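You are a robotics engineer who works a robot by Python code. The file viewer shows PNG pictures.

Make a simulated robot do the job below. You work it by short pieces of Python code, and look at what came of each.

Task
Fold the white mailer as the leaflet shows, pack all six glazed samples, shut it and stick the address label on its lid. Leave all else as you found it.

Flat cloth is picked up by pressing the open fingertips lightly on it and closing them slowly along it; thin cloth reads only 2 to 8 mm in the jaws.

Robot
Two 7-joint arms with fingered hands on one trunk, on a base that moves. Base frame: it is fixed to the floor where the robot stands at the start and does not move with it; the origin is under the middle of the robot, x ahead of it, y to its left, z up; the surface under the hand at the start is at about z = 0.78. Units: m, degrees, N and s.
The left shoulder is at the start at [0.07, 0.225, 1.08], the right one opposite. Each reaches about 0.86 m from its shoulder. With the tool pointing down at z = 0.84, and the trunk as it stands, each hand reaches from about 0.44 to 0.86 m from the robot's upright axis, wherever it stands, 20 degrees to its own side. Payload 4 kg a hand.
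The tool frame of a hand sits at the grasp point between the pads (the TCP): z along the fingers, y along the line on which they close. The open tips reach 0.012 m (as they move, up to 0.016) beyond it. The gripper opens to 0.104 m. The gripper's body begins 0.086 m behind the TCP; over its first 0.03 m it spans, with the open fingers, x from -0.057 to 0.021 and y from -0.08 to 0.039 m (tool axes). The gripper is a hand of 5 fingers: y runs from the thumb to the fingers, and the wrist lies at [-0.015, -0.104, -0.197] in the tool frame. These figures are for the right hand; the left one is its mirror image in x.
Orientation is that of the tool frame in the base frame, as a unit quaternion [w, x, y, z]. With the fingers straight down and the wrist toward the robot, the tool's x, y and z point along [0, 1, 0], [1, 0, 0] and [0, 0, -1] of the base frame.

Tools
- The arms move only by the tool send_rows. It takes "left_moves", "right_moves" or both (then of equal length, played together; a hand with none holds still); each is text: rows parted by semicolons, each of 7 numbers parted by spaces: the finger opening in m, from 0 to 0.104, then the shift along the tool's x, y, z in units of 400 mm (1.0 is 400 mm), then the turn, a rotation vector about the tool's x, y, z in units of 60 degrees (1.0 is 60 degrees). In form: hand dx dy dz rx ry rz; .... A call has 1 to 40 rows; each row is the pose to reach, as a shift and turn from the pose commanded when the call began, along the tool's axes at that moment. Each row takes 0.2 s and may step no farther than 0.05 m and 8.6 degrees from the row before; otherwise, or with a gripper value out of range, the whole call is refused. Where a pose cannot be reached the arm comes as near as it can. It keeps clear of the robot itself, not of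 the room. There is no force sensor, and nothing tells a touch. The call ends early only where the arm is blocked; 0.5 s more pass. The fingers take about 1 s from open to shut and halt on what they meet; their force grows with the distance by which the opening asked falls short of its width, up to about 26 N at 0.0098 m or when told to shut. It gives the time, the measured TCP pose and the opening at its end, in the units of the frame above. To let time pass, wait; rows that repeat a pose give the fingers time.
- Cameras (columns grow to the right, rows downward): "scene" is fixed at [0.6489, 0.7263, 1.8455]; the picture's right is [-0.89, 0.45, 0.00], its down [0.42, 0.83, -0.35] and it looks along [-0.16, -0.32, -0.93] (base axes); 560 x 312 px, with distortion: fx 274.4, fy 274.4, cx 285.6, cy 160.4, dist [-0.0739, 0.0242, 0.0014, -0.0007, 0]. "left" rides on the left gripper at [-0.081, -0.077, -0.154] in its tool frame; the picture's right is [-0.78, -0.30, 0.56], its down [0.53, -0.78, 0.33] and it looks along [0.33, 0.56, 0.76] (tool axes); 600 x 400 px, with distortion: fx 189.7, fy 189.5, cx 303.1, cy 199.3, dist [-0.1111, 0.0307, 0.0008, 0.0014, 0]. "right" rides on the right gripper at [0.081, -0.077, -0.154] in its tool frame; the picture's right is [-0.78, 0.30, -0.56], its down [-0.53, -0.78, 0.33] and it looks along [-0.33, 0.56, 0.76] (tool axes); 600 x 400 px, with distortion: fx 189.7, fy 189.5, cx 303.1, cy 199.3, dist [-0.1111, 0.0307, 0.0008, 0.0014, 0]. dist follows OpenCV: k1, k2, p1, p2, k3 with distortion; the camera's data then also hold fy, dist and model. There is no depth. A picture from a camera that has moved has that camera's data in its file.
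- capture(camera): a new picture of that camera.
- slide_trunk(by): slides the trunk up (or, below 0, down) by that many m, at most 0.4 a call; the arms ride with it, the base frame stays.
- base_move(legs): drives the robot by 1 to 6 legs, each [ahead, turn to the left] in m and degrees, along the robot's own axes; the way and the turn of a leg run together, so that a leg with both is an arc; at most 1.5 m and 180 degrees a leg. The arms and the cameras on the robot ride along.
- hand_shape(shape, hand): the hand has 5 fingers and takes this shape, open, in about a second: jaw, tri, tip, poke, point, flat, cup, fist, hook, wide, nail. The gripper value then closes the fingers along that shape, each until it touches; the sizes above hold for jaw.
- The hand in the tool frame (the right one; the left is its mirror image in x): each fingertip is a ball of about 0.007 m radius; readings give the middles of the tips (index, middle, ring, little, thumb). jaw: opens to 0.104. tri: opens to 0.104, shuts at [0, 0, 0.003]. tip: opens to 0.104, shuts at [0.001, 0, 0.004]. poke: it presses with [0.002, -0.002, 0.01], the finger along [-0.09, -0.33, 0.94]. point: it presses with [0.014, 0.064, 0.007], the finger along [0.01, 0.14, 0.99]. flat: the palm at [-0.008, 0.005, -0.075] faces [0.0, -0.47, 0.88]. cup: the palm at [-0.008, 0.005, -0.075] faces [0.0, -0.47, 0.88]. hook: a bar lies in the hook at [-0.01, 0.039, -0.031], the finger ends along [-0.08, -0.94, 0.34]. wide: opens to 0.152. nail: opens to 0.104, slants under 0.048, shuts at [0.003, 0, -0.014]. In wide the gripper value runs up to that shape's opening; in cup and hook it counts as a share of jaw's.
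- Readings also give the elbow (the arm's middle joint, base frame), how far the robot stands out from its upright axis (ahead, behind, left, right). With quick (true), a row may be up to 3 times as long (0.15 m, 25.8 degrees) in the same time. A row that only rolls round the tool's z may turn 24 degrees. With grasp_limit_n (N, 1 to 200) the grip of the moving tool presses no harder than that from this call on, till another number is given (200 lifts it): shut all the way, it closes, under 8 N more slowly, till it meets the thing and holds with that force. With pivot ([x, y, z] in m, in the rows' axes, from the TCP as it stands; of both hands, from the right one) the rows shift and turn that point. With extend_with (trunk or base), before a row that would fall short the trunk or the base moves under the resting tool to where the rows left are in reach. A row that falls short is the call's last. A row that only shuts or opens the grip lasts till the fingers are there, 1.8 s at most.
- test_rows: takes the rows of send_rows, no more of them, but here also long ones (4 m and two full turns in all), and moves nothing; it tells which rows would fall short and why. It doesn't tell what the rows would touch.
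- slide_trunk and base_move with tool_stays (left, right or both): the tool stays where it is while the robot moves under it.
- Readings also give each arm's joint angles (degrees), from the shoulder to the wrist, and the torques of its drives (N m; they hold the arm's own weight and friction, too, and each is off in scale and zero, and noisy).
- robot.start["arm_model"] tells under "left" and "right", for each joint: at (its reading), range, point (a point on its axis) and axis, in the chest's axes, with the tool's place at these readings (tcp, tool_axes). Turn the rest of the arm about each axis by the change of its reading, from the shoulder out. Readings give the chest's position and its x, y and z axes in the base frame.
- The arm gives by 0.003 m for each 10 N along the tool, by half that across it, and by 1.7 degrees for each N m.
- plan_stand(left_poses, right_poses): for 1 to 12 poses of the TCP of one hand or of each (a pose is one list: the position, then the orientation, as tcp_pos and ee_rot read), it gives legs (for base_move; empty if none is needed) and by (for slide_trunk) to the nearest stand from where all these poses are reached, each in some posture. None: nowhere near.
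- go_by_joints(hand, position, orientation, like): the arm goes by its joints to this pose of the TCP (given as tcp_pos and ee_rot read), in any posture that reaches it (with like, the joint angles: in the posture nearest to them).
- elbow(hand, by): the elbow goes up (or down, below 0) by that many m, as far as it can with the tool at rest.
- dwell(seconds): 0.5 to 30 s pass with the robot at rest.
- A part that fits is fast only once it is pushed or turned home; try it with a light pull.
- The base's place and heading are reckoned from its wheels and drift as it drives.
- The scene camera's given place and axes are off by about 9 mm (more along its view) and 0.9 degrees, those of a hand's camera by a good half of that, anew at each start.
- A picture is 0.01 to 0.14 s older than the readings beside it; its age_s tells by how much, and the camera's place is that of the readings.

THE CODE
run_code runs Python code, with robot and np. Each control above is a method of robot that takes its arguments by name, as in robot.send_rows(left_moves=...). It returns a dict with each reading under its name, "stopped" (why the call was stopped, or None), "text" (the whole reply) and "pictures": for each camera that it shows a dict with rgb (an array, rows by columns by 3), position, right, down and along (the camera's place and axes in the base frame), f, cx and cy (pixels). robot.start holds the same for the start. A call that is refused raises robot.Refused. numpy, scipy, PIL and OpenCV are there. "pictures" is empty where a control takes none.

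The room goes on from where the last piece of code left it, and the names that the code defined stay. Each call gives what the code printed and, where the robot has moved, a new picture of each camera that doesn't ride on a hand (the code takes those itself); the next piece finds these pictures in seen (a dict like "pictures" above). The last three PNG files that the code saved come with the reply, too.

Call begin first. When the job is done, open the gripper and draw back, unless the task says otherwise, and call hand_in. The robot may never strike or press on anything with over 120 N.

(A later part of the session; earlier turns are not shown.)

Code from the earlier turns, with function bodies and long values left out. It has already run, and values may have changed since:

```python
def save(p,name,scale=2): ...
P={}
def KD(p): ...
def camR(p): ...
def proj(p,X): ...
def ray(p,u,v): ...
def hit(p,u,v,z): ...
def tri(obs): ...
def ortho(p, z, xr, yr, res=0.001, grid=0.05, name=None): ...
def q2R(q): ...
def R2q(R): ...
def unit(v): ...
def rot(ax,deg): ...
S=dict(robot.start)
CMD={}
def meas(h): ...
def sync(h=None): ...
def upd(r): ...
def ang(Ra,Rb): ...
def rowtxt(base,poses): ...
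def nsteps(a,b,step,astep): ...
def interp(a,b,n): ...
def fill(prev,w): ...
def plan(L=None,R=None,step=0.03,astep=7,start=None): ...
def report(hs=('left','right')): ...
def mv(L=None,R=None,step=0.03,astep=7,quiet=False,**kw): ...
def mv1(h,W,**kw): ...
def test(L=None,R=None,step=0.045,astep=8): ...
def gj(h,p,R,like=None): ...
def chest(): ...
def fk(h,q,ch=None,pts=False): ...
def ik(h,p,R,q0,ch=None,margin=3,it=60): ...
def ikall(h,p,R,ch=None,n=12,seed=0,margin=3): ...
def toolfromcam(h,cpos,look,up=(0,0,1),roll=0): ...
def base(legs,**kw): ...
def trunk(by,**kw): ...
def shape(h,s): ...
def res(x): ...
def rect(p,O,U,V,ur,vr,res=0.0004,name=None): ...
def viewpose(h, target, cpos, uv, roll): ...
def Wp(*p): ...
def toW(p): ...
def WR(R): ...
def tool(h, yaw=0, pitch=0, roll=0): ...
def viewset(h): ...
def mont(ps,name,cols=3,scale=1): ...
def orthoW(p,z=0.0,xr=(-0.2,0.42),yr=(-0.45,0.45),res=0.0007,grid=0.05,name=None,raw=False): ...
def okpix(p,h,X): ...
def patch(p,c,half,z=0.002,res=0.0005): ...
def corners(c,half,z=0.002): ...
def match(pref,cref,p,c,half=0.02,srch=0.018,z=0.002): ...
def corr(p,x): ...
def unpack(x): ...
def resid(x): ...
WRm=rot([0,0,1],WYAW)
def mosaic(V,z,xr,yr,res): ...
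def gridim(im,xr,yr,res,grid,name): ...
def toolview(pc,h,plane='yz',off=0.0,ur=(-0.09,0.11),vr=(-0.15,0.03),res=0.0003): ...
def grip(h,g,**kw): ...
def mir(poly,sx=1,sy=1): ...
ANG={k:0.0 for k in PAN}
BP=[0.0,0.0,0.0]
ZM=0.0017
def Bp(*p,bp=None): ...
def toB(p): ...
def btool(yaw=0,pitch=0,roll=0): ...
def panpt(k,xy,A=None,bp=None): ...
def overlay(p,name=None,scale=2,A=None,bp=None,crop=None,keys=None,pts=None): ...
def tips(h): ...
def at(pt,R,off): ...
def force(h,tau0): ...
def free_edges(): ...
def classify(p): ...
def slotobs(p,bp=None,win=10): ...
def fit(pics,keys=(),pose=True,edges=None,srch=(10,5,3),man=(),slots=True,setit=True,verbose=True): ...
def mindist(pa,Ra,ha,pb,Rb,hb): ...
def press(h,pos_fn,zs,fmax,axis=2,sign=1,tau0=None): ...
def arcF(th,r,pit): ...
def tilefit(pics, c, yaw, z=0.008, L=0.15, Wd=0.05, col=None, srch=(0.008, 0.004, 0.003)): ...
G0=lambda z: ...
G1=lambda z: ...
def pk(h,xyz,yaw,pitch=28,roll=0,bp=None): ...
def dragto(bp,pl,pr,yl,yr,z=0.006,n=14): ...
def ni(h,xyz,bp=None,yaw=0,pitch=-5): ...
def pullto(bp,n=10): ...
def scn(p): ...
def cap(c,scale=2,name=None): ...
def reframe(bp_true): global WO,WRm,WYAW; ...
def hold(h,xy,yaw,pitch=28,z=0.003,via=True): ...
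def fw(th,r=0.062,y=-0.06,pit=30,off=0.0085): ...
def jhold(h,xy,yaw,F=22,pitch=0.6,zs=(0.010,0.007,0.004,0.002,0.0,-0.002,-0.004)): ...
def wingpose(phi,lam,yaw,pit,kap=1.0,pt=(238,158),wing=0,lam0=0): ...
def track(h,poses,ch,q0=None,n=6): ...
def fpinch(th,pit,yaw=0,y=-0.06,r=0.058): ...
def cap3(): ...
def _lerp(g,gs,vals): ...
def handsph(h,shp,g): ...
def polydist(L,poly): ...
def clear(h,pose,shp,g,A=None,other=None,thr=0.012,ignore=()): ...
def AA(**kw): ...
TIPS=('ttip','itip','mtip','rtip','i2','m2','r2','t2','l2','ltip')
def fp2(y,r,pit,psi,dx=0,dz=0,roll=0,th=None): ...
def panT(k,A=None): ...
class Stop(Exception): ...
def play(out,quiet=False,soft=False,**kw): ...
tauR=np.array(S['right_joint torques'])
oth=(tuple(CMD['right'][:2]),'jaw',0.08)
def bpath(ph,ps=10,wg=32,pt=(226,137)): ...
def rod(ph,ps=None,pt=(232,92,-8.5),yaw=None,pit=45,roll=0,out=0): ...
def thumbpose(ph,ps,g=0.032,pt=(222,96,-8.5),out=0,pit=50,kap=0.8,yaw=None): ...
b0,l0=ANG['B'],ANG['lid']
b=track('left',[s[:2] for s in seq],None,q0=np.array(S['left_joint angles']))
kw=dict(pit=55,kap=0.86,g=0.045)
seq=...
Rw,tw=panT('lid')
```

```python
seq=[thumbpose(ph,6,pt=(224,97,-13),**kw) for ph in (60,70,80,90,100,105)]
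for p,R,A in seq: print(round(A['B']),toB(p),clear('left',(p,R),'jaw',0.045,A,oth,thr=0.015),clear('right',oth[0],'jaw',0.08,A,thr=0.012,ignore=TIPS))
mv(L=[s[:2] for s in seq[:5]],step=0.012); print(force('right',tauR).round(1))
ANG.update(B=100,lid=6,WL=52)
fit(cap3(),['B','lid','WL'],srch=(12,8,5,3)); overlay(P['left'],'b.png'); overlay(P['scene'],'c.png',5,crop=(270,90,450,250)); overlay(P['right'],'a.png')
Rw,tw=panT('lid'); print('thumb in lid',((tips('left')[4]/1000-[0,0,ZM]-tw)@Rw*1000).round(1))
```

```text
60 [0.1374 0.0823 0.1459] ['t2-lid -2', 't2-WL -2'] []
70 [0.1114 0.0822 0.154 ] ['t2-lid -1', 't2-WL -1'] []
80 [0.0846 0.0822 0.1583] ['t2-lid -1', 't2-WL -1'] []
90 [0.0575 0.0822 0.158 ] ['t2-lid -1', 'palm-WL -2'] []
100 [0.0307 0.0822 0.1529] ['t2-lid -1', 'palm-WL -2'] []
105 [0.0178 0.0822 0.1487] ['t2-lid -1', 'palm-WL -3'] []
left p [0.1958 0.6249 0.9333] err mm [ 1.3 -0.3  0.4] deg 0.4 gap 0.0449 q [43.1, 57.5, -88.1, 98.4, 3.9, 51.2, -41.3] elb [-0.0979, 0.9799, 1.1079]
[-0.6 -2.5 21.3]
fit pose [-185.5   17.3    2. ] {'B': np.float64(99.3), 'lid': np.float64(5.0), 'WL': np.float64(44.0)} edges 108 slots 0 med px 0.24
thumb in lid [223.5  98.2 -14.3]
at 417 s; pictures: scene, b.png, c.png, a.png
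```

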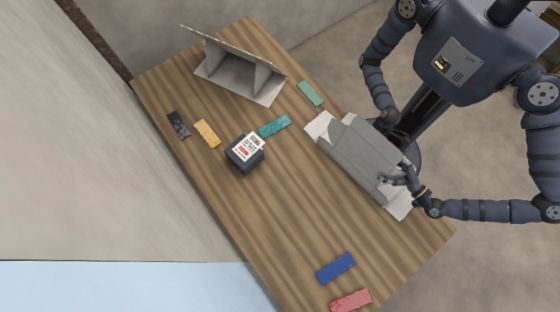

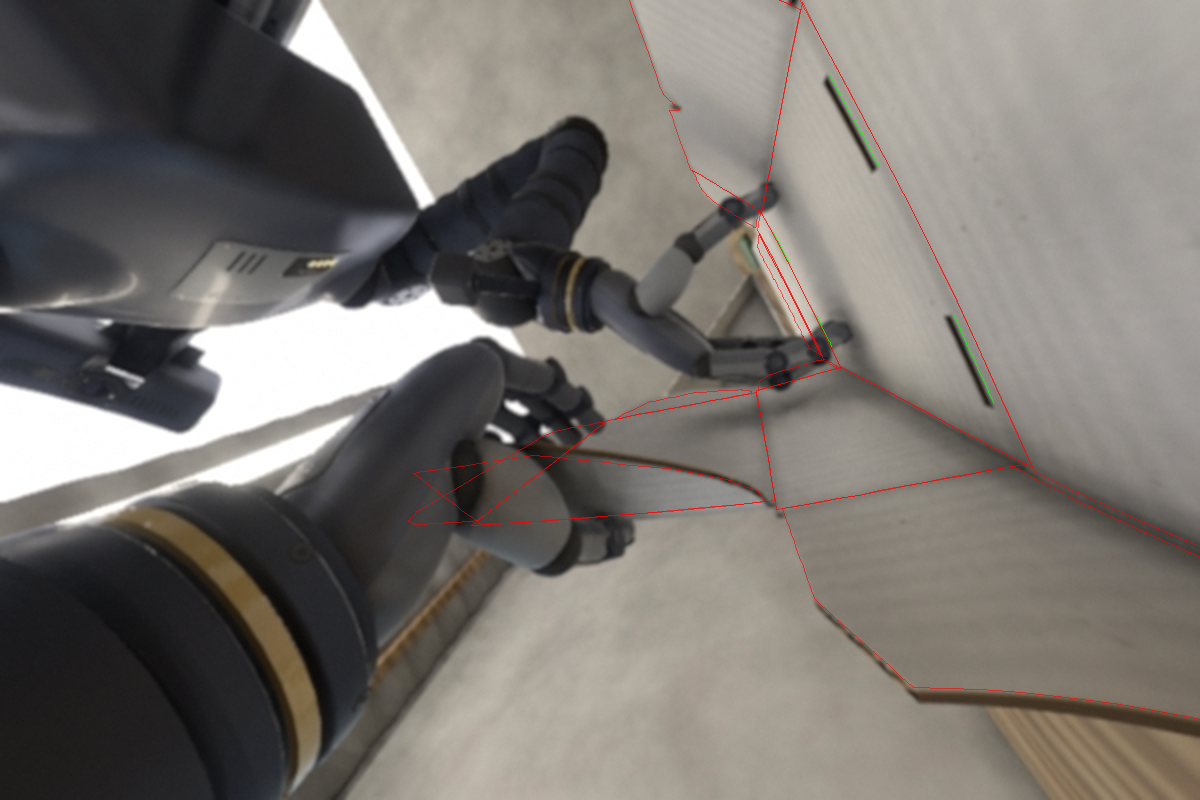

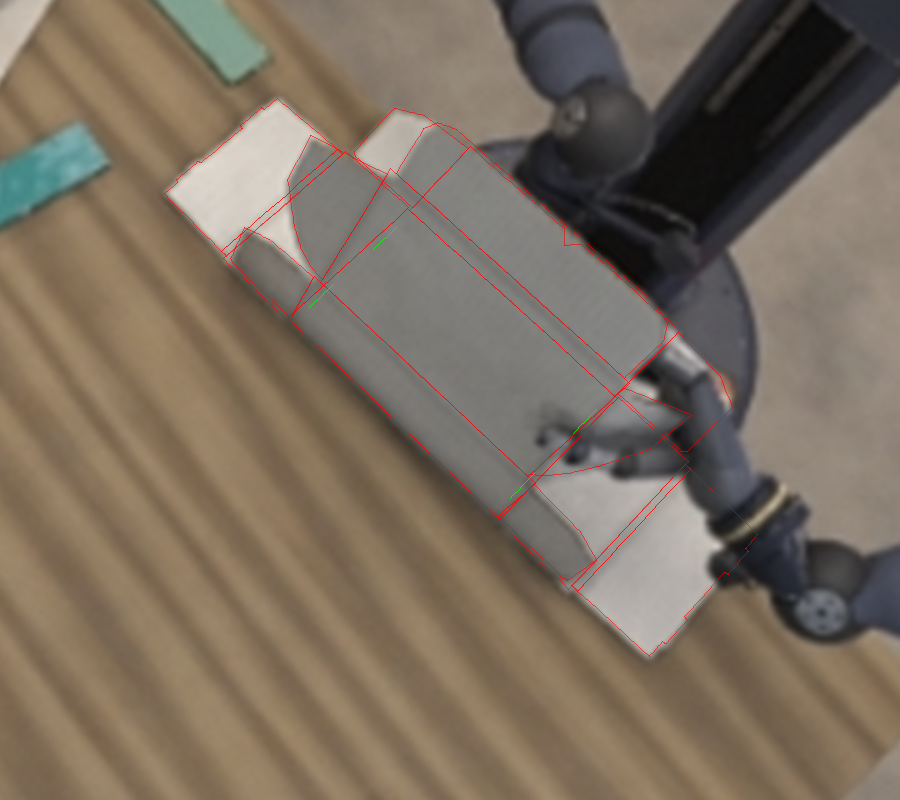

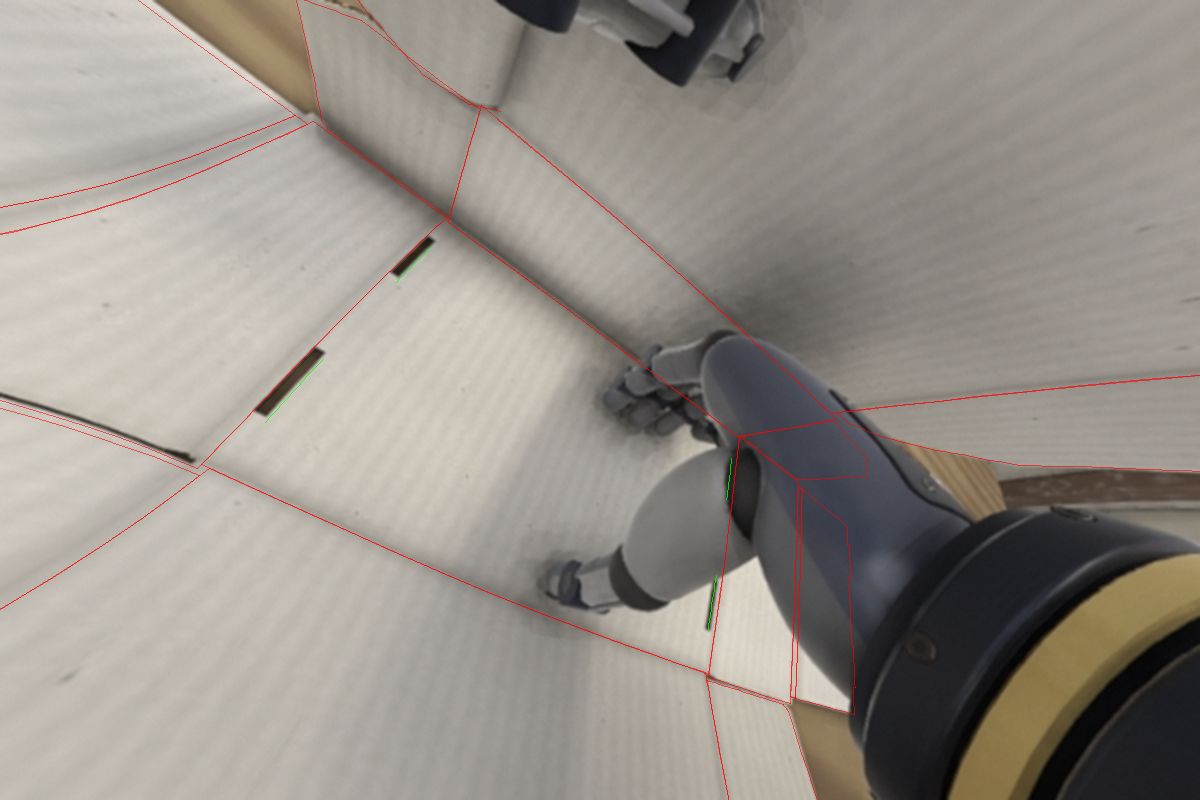

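```python
mv(L=[thumbpose(ph,ps,pt=(224,97,-13),**kw)[:2] for ph,ps in ((90,5),(80,3),(70,2),(63,0))],step=0.012)
ANG.update(B=68,lid=0,WL=52)
fit(cap3(),['B','lid','WL'],srch=(15,8,5,3)); overlay(P['left'],'b.png'); overlay(P['scene'],'c.png',5,crop=(270,90,450,250))
Rw,tw=panT('lid'); print('thumb in lid',((tips('left')/1000-[0,0,ZM]-tw)@Rw*1000).round(1))
```

```text
left p [0.2963 0.6513 0.9263] err mm [-0.1 -1.   0.2] deg 0.2 gap 0.0438 q [55.2, 46.5, -93.8, 77.4, 13.0, 58.7, -0.8] elb [-0.0316, 0.9519, 1.1095]
fit pose [-184.1   17.7    1.8] {'B': np.float64(63.5), 'lid': np.float64(1.4), 'WL': np.float64(-20.4)} edges 159 slots 2 med px 0.48
thumb in lid [[235.6  60.3  31.3]
 [252.3  61.9  26.1]
 [268.7  66.5  23.7]
 [283.8  77.   27. ]
 [222.8  95.6 -15.2]]
at 420 s; pictures: scene, b.png, c.png
```

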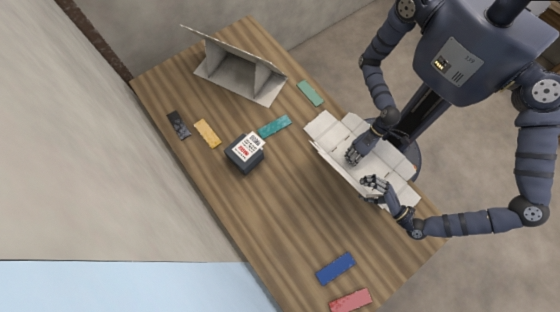

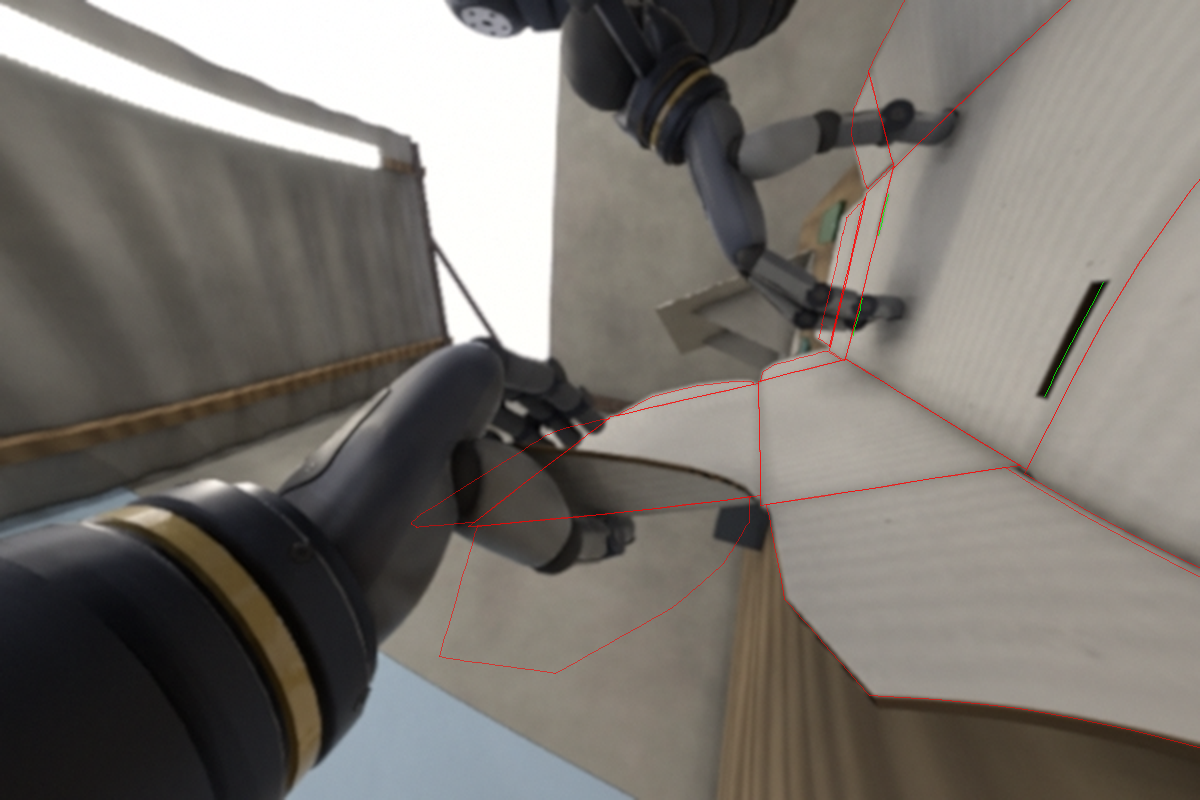

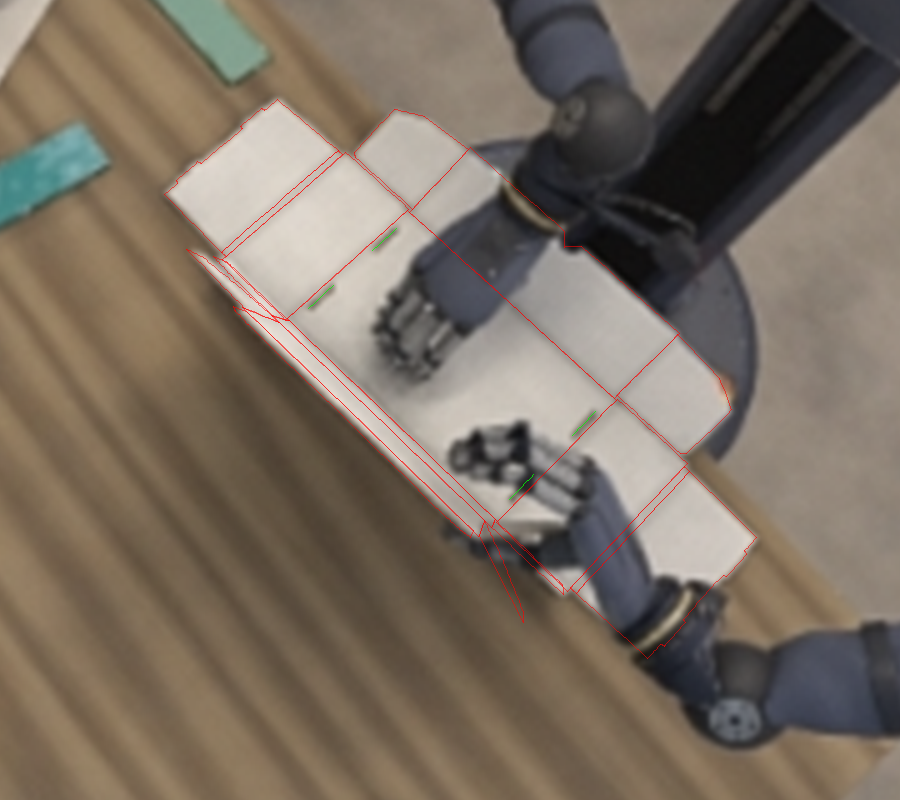

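```python
ANG['WL']=52
mv(L=[thumbpose(54,-2,pt=(224,97,-15),**kw)[:2]],step=0.012)
ANG.update(B=57,lid=-2); fit(cap3(),['B','lid'],srch=(12,8,5,3))
Rw,tw=panT('lid'); print('thumb in lid',((tips('left')[4]/1000-[0,0,ZM]-tw)@Rw*1000).round(1))
b0,l0=ANG['B'],ANG['lid']
mv(L=[thumbpose(b0,l0,pt=(224,97,-20),out=o,yaw=-80,**kw)[:2] for o in (0,40,80,115)],step=0.015)
ANG['WL']=40
fit(cap3(),['B','lid'],srch=(12,8,5,3)); overlay(P['left'],'b.png'); overlay(P['scene'],'c.png',5,crop=(270,90,450,250))
```

```text
left p [0.3231 0.6589 0.9133] err mm [ 0.  -0.7  1. ] deg 0.3 gap 0.0449 q [56.1, 41.8, -95.6, 68.4, 17.8, 61.8, 7.3] elb [-0.0082, 0.9339, 1.1022]
fit pose [-184.6   18.2    1.9] {'B': np.float64(55.3), 'lid': np.float64(-2.0)} edges 150 slots 2 med px 0.30
thumb in lid [224.7  95.1 -19.1]
left p [0.2485 0.7366 0.9512] err mm [ 0.7 -1.   0.6] deg 0.1 gap 0.0448 q [55.2, 59.9, -94.3, 82.4, 15.6, 65.6, 7.1] elb [-0.0863, 0.9922, 1.1456]
fit pose [-184.3   18.     1.8] {'B': np.float64(57.8), 'lid': np.float64(-3.7)} edges 167 slots 2 med px 0.26
at 423 s; pictures: scene, b.png, c.png
```

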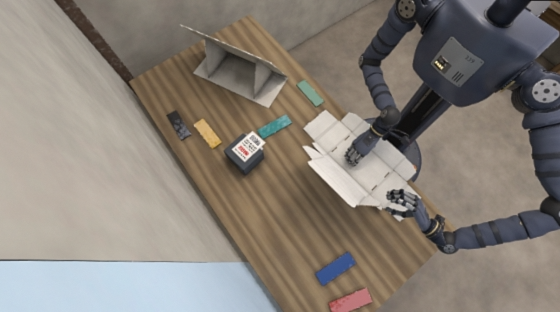

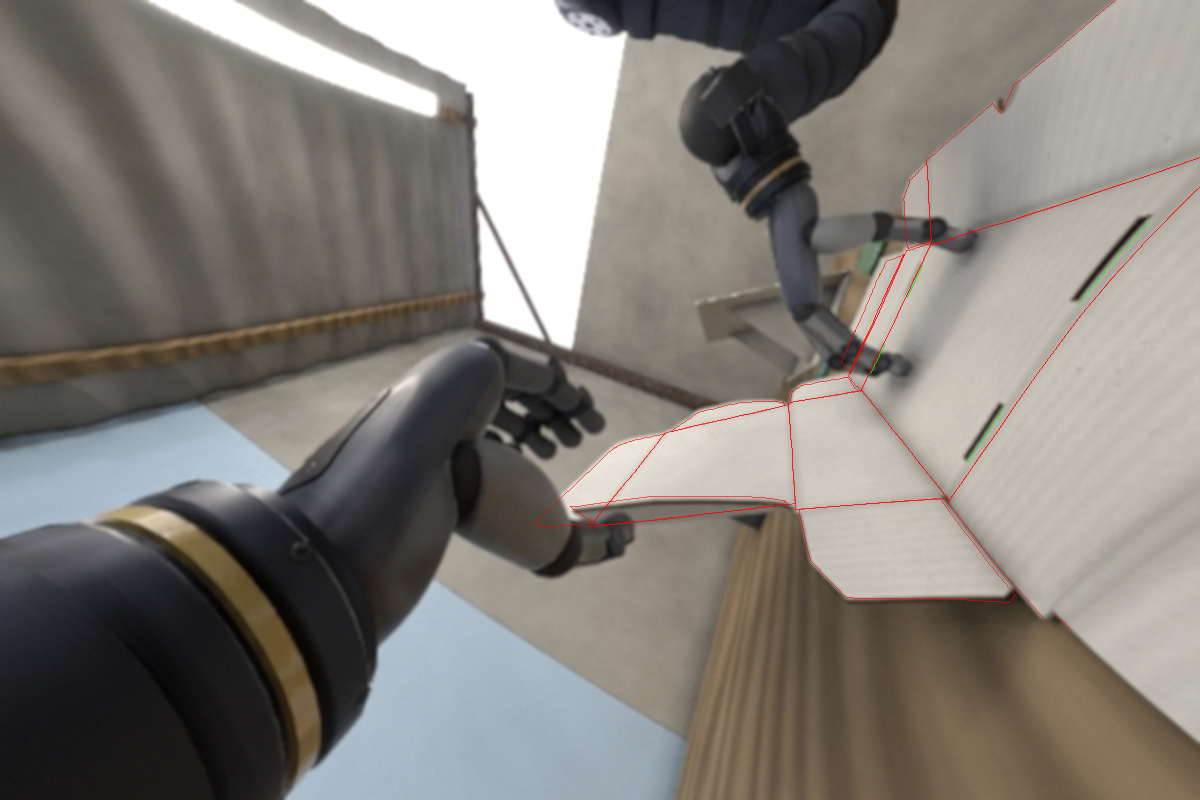

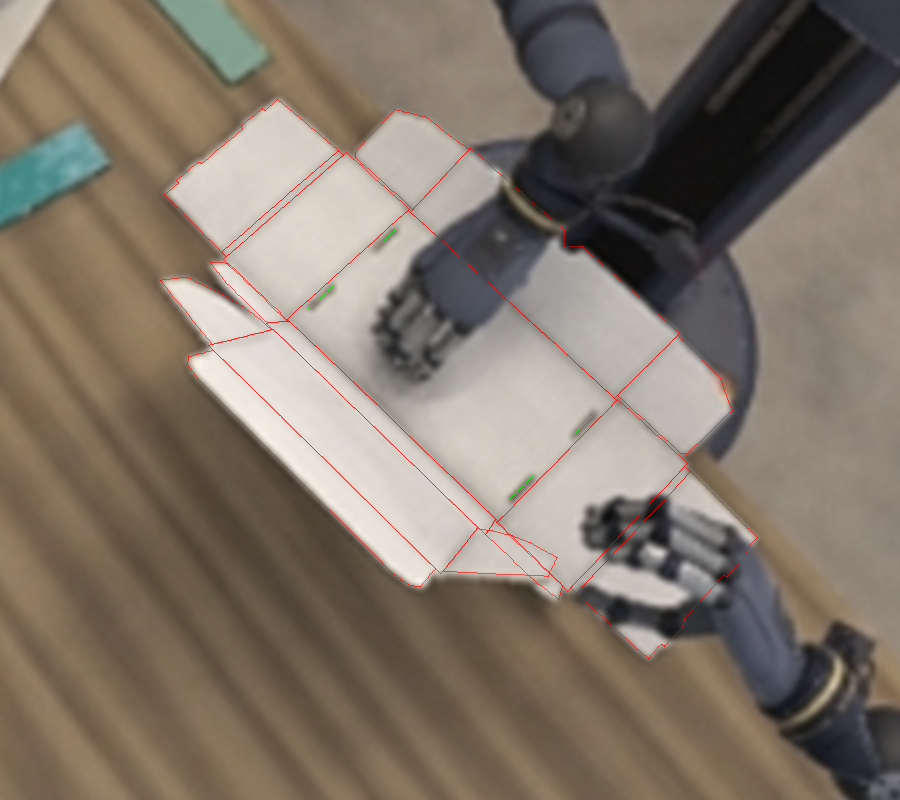

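```python
ANG.update(B=56.5,lid=-3,WL=35)
mv(R=[(CMD['right'][0]+[0,0,0.03],),(Bp(-0.05,-0.1,0.08),btool(0,10))],step=0.02)
shape('right','nail'); grip('right',0.044)
fit(cap3(),['F'],srch=(8,5,3))
W_=[(Bp(0.0,0.19,0.2),btool(-80,20),0.095),(Bp(0.015,0.06,0.09),btool(-88,0.6))]
for w in W_: print(clear('left',w[:2],'jaw',0.095,None,(tuple(CMD['right'][:2]),'nail',0.044),thr=0.02))
yy=-0.085; f0=ANG['F']
WR_=[(Bp(-0.15,-0.1,0.085),btool(0,25)),fw(f0-4,0.105,yy),fw(f0-6,y=yy)]
test(L=W_); test(R=WR_+[fw(t,y=yy) for t in (45,70,90,110,135)])
hp=(Bp(0.02,0.04,0.012),btool(-88,0.6))
for t in (90,115,138): print(t,clear('right',fw(t,y=yy),'nail',0.044,AA(F=t),(hp,'jaw',0.095),thr=0.02,ignore=('t2','ttip')),clear('left',hp,'jaw',0.095,AA(F=t),thr=0.015,ignore=TIPS))
```

```text
right p [0.1618 0.4291 0.8601] err mm [-2.6  1.2  0.1] deg 0.4 gap 0.0798 q [-7.4, 29.6, -48.3, 136.7, -23.2, -79.6, 52.0] elb [-0.0702, 0.0979, 0.9528]
right nail 0.1042 [[-0.0006, 0.0589, 0.002], [-0.0093, -0.0026, -0.0417], [-0.0258, -0.0072, -0.0518], [-0.0362, -0.009, -0.0569], [-0.0002, -0.0601, 0.0014]]
fit pose [-184.4   18.9    1.8] {'F': np.float64(27.3)} edges 194 slots 4 med px 0.69
[]
[]
11 rows: every row is in reach
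left fingertips at the last pose, as now bent (base frame): [[0.188, 0.571, 0.866], [0.204, 0.575, 0.866], [0.221, 0.58, 0.869], [0.235, 0.582, 0.882], [0.176, 0.629, 0.867]]
11 rows: every row is in reach
right fingertips at the last pose, as now bent (base frame): [[0.22, 0.46, 0.86], [0.179, 0.438, 0.872], [0.177, 0.421, 0.879], [0.176, 0.408, 0.883], [0.171, 0.446, 0.831]]
90 ['m2-F 12', 'r2-FR 16'] []
115 ['m2-F 15'] []
138 ['m2-F 20'] []
at 428 s; pictures: scene
```

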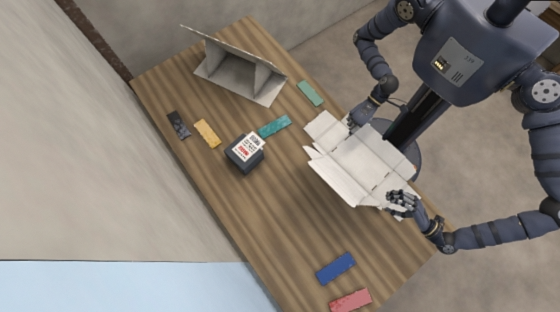

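```python
mv(R=WR_[:2],step=0.02)
mv(L=W_,step=0.025)
zl,tauL=jhold('left',(0.02,0.04),-88,F=26)
fit(cap3(),['F'],srch=(5,3))
mv(R=[fw(f0-6,y=yy)],step=0.012); tauR=np.array(S['right_joint torques'])
def ffold(ths):
    for th in ths:
        mv(R=[fw(th-10,y=yy),fw(th-5,y=yy),fw(th,y=yy)],step=0.01,quiet=True); f=force('right',tauR); print(th,f.round(1),'tang %.1f'%-(f[0]*np.sin(np.radians(th))+f[2]*np.cos(np.radians(th))))
ffold([40,55,70,85,100,115,128])
ANG['F']=123; fit(cap3(),['F'],srch=(12,6,3)); overlay(P['left'],'a.png'); overlay(P['right'],'b.png')
```

```text
right p [0.07   0.4181 0.8184] err mm [-0.3  0.3  1. ] deg 0.2 gap 0.0438 q [-27.8, 34.5, -60.6, 124.8, -77.4, -63.4, 86.9] elb [-0.1627, 0.0554, 0.9967]
left p [0.1846 0.6008 0.8709] err mm [-0.4  0.7  0.9] deg 0.2 gap 0.0965 q [90.8, 38.4, -126.8, 112.8, -94.2, 19.4, 164.7] elb [0.0489, 0.9374, 1.2398]
  left 0.01 err [ 2.  -0.1  2.6] F [0.3 1.3 8.3] [-0.0062, 0.0541, 0.0037] [0.0001, -0.0574, 0.002]
  left 0.007 err [-0.5 -0.7  5.4] F [-0.9  2.3 13.6] [-0.0062, 0.0541, 0.0037] [0.0001, -0.0574, 0.002]
  left 0.004 err [-0.6 -0.6  8.1] F [-0.7  0.9 16.7] [-0.0062, 0.0541, 0.0037] [0.0001, -0.0573, 0.0028]
  left 0.002 err [-0.3 -0.3 10. ] F [-1.9  4.6 22.9] [-0.0062, 0.0541, 0.0037] [-0.0001, -0.0554, 0.0027]
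  left 0.0 err [ 1.2 -0.3 12.9] F [-1.2  4.8 25.3] [-0.0062, 0.0541, 0.0037] [-0.0001, -0.0554, 0.0027]
  left -0.002 err [ 0.8 -1.  15.2] F [-1.8  6.2 28.7] [-0.0062, 0.0541, 0.0037] [-0.0001, -0.0554, 0.0027]
fit pose [-185.9   18.     1.8] {'F': np.float64(25.3)} edges 213 slots 4 med px 0.34
right p [0.1056 0.4262 0.7985] err mm [-1.2 -0.5  0.2] deg 0.3 gap 0.0438 q [-22.5, 32.7, -58.2, 120.5, -71.8, -60.4, 86.5] elb [-0.1411, 0.0705, 0.982]
40 [-1.  -0.8 -1.8] tang 2.0
55 [-2.2 -0.4 -3.5] tang 3.8
70 [-3.7 -0.1 -3.6] tang 4.7
85 [-5.7 -0.7 -2.5] tang 5.9
100 [-7.1 -0.6 -0.8] tang 6.9
115 [-9.1 -0.9  1.9] tang 9.0
128 [-9.8 -1.1  4. ] tang 10.2
fit pose [-184.4   16.     2.4] {'F': np.float64(124.3)} edges 237 slots 0 med px 0.66
at 449 s; pictures: scene, a.png, b.png
```

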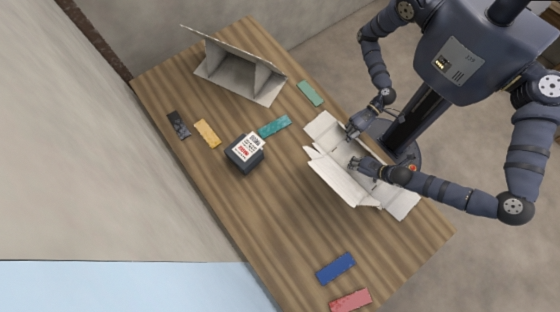

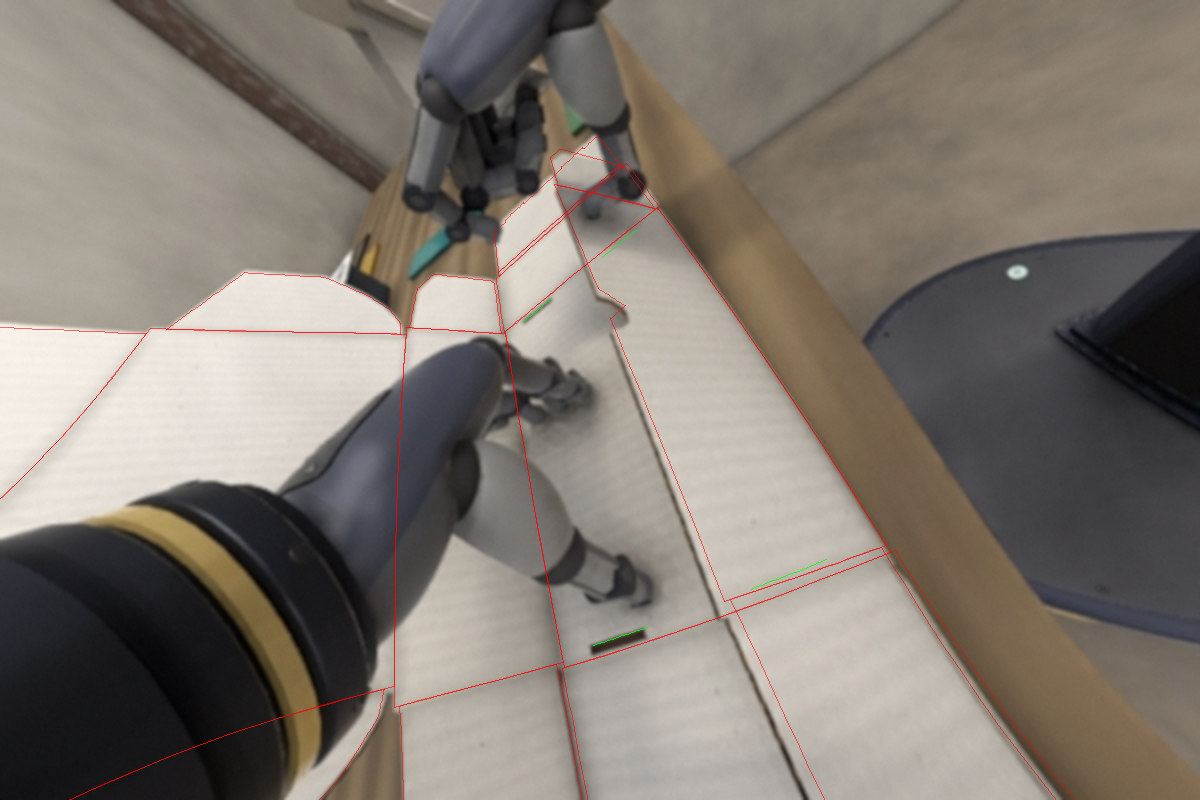

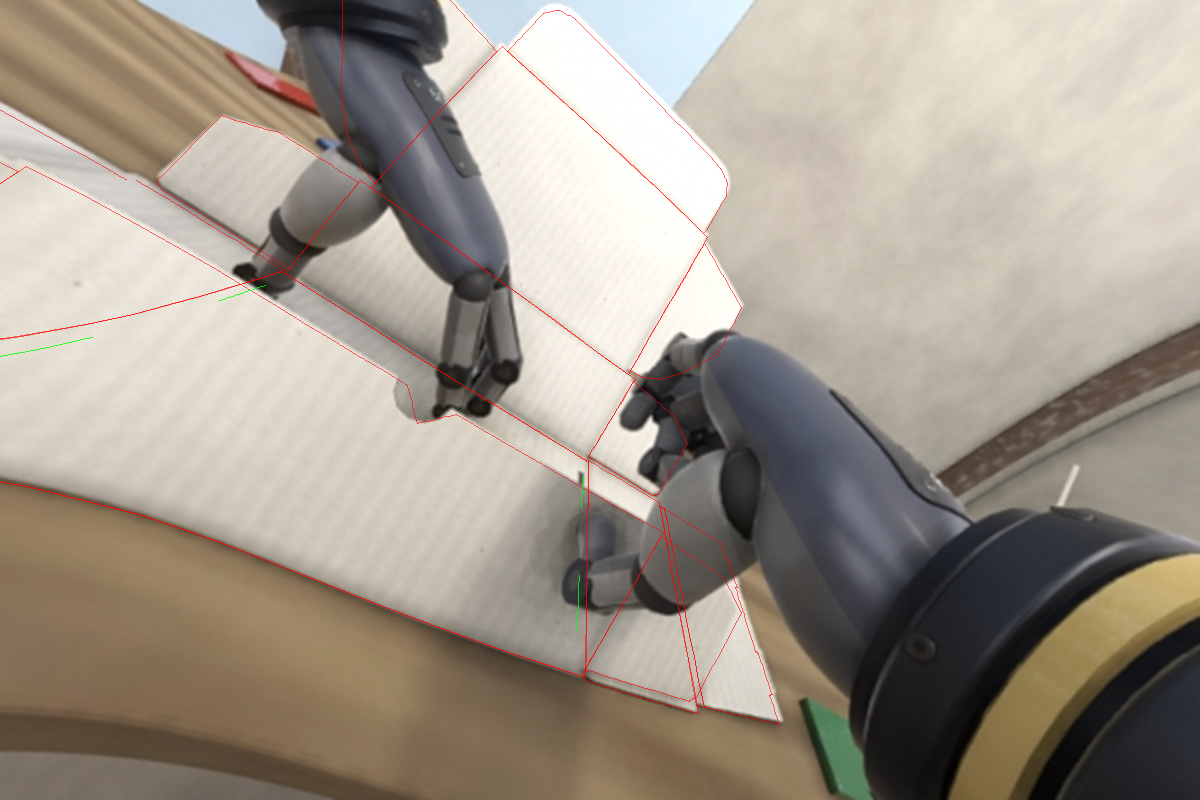

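```python
for th in [115,100,90,80,70,62]:
    mv(R=[fw(th+5,y=yy),fw(th,y=yy)],step=0.012,quiet=True); f=force('right',tauR); print(th,f.round(1),'tang %.1f'%-(f[0]*np.sin(np.radians(th))+f[2]*np.cos(np.radians(th))))
ANG['F']=76; fit(cap3(),['F'],srch=(20,12,6,3)); overlay(P['left'],'a.png'); overlay(P['right'],'b.png')
```

```text
115 [-7.7 -0.3  2.6] tang 8.1
100 [-6.8 -2.2  3.4] tang 7.3
90 [-2.7 -1.4  0. ] tang 2.7
80 [-1.6 -0.2 -0. ] tang 1.6
70 [-2.2 -0.6  0.4] tang 1.9
62 [-0.5 -0.3 -0.3] tang 0.6
fit pose [-184.6   15.8    2.3] {'F': np.float64(85.3)} edges 208 slots 0 med px 0.64
at 454 s; pictures: scene, a.png, b.png
```

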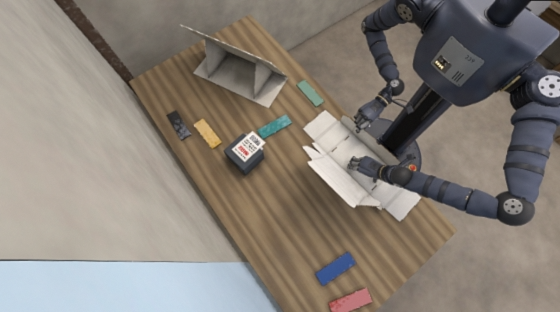

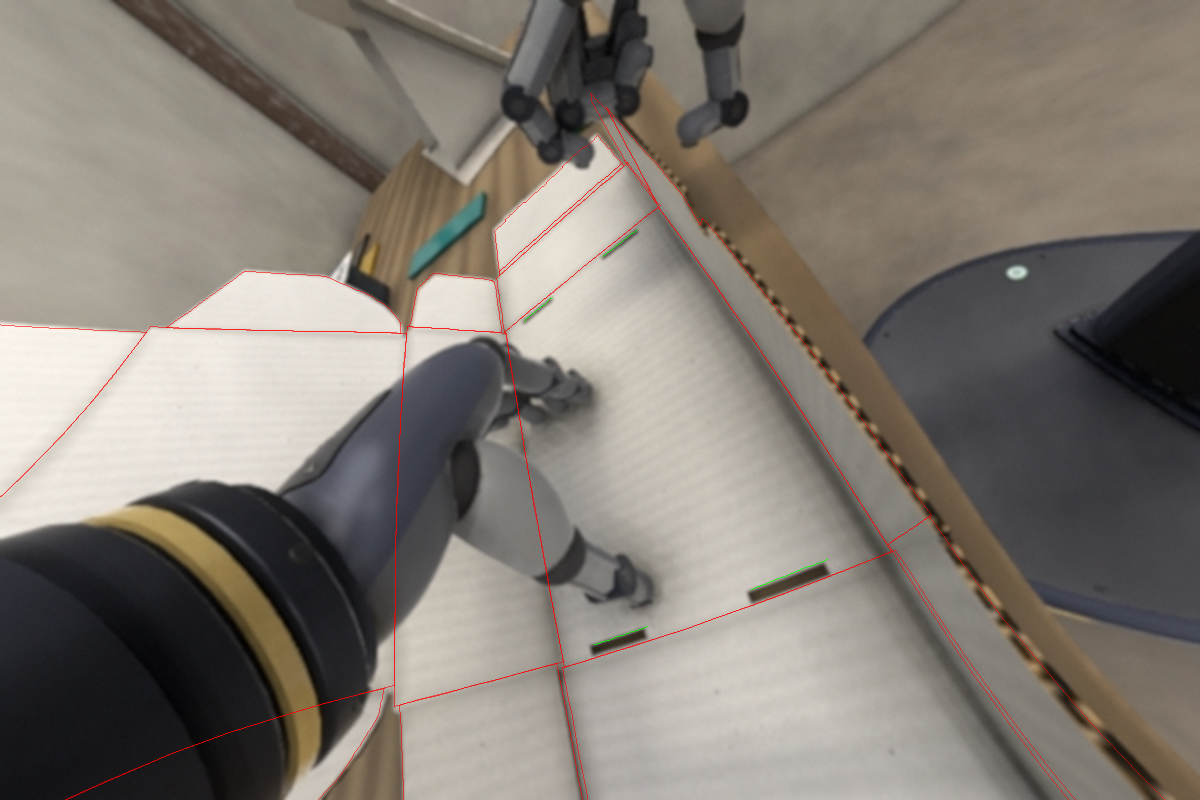

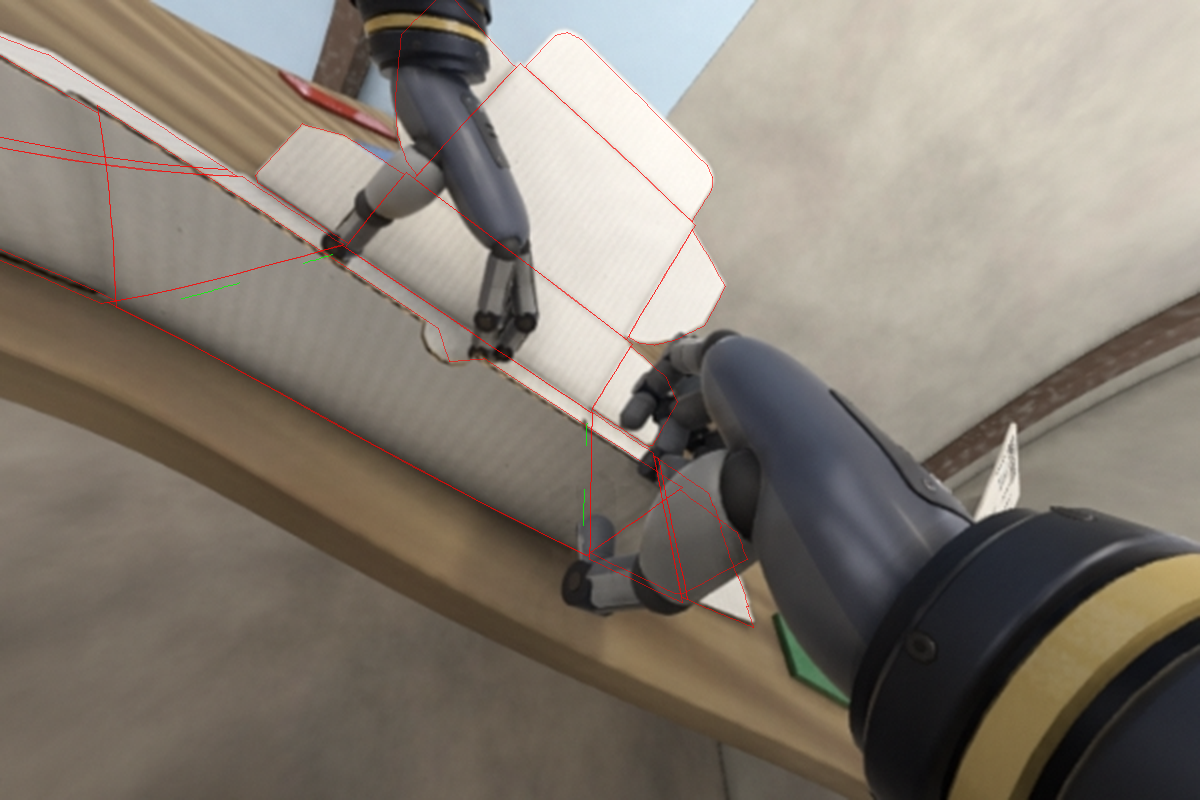

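```python
mv(R=[fw(t,y=yy) for t in (72,82,92,102,112,120,127,132)],step=0.012,quiet=True); print(force('right',tauR).round(1))
mv(R=[fw(t,y=yy) for t in (124,115,105,95,85,78)],step=0.012,quiet=True)
ANG['F']=88; fit(cap3(),['F'],srch=(8,5,3)); overlay(P['left'],'a.png'); overlay(P['right'],'b.png')
```

```text
[-11.8  -2.5   2.2]
fit pose [-185.2   16.     2.5] {'F': np.float64(92.3)} edges 201 slots 0 med px 0.59
at 458 s; pictures: scene, a.png, b.png
```

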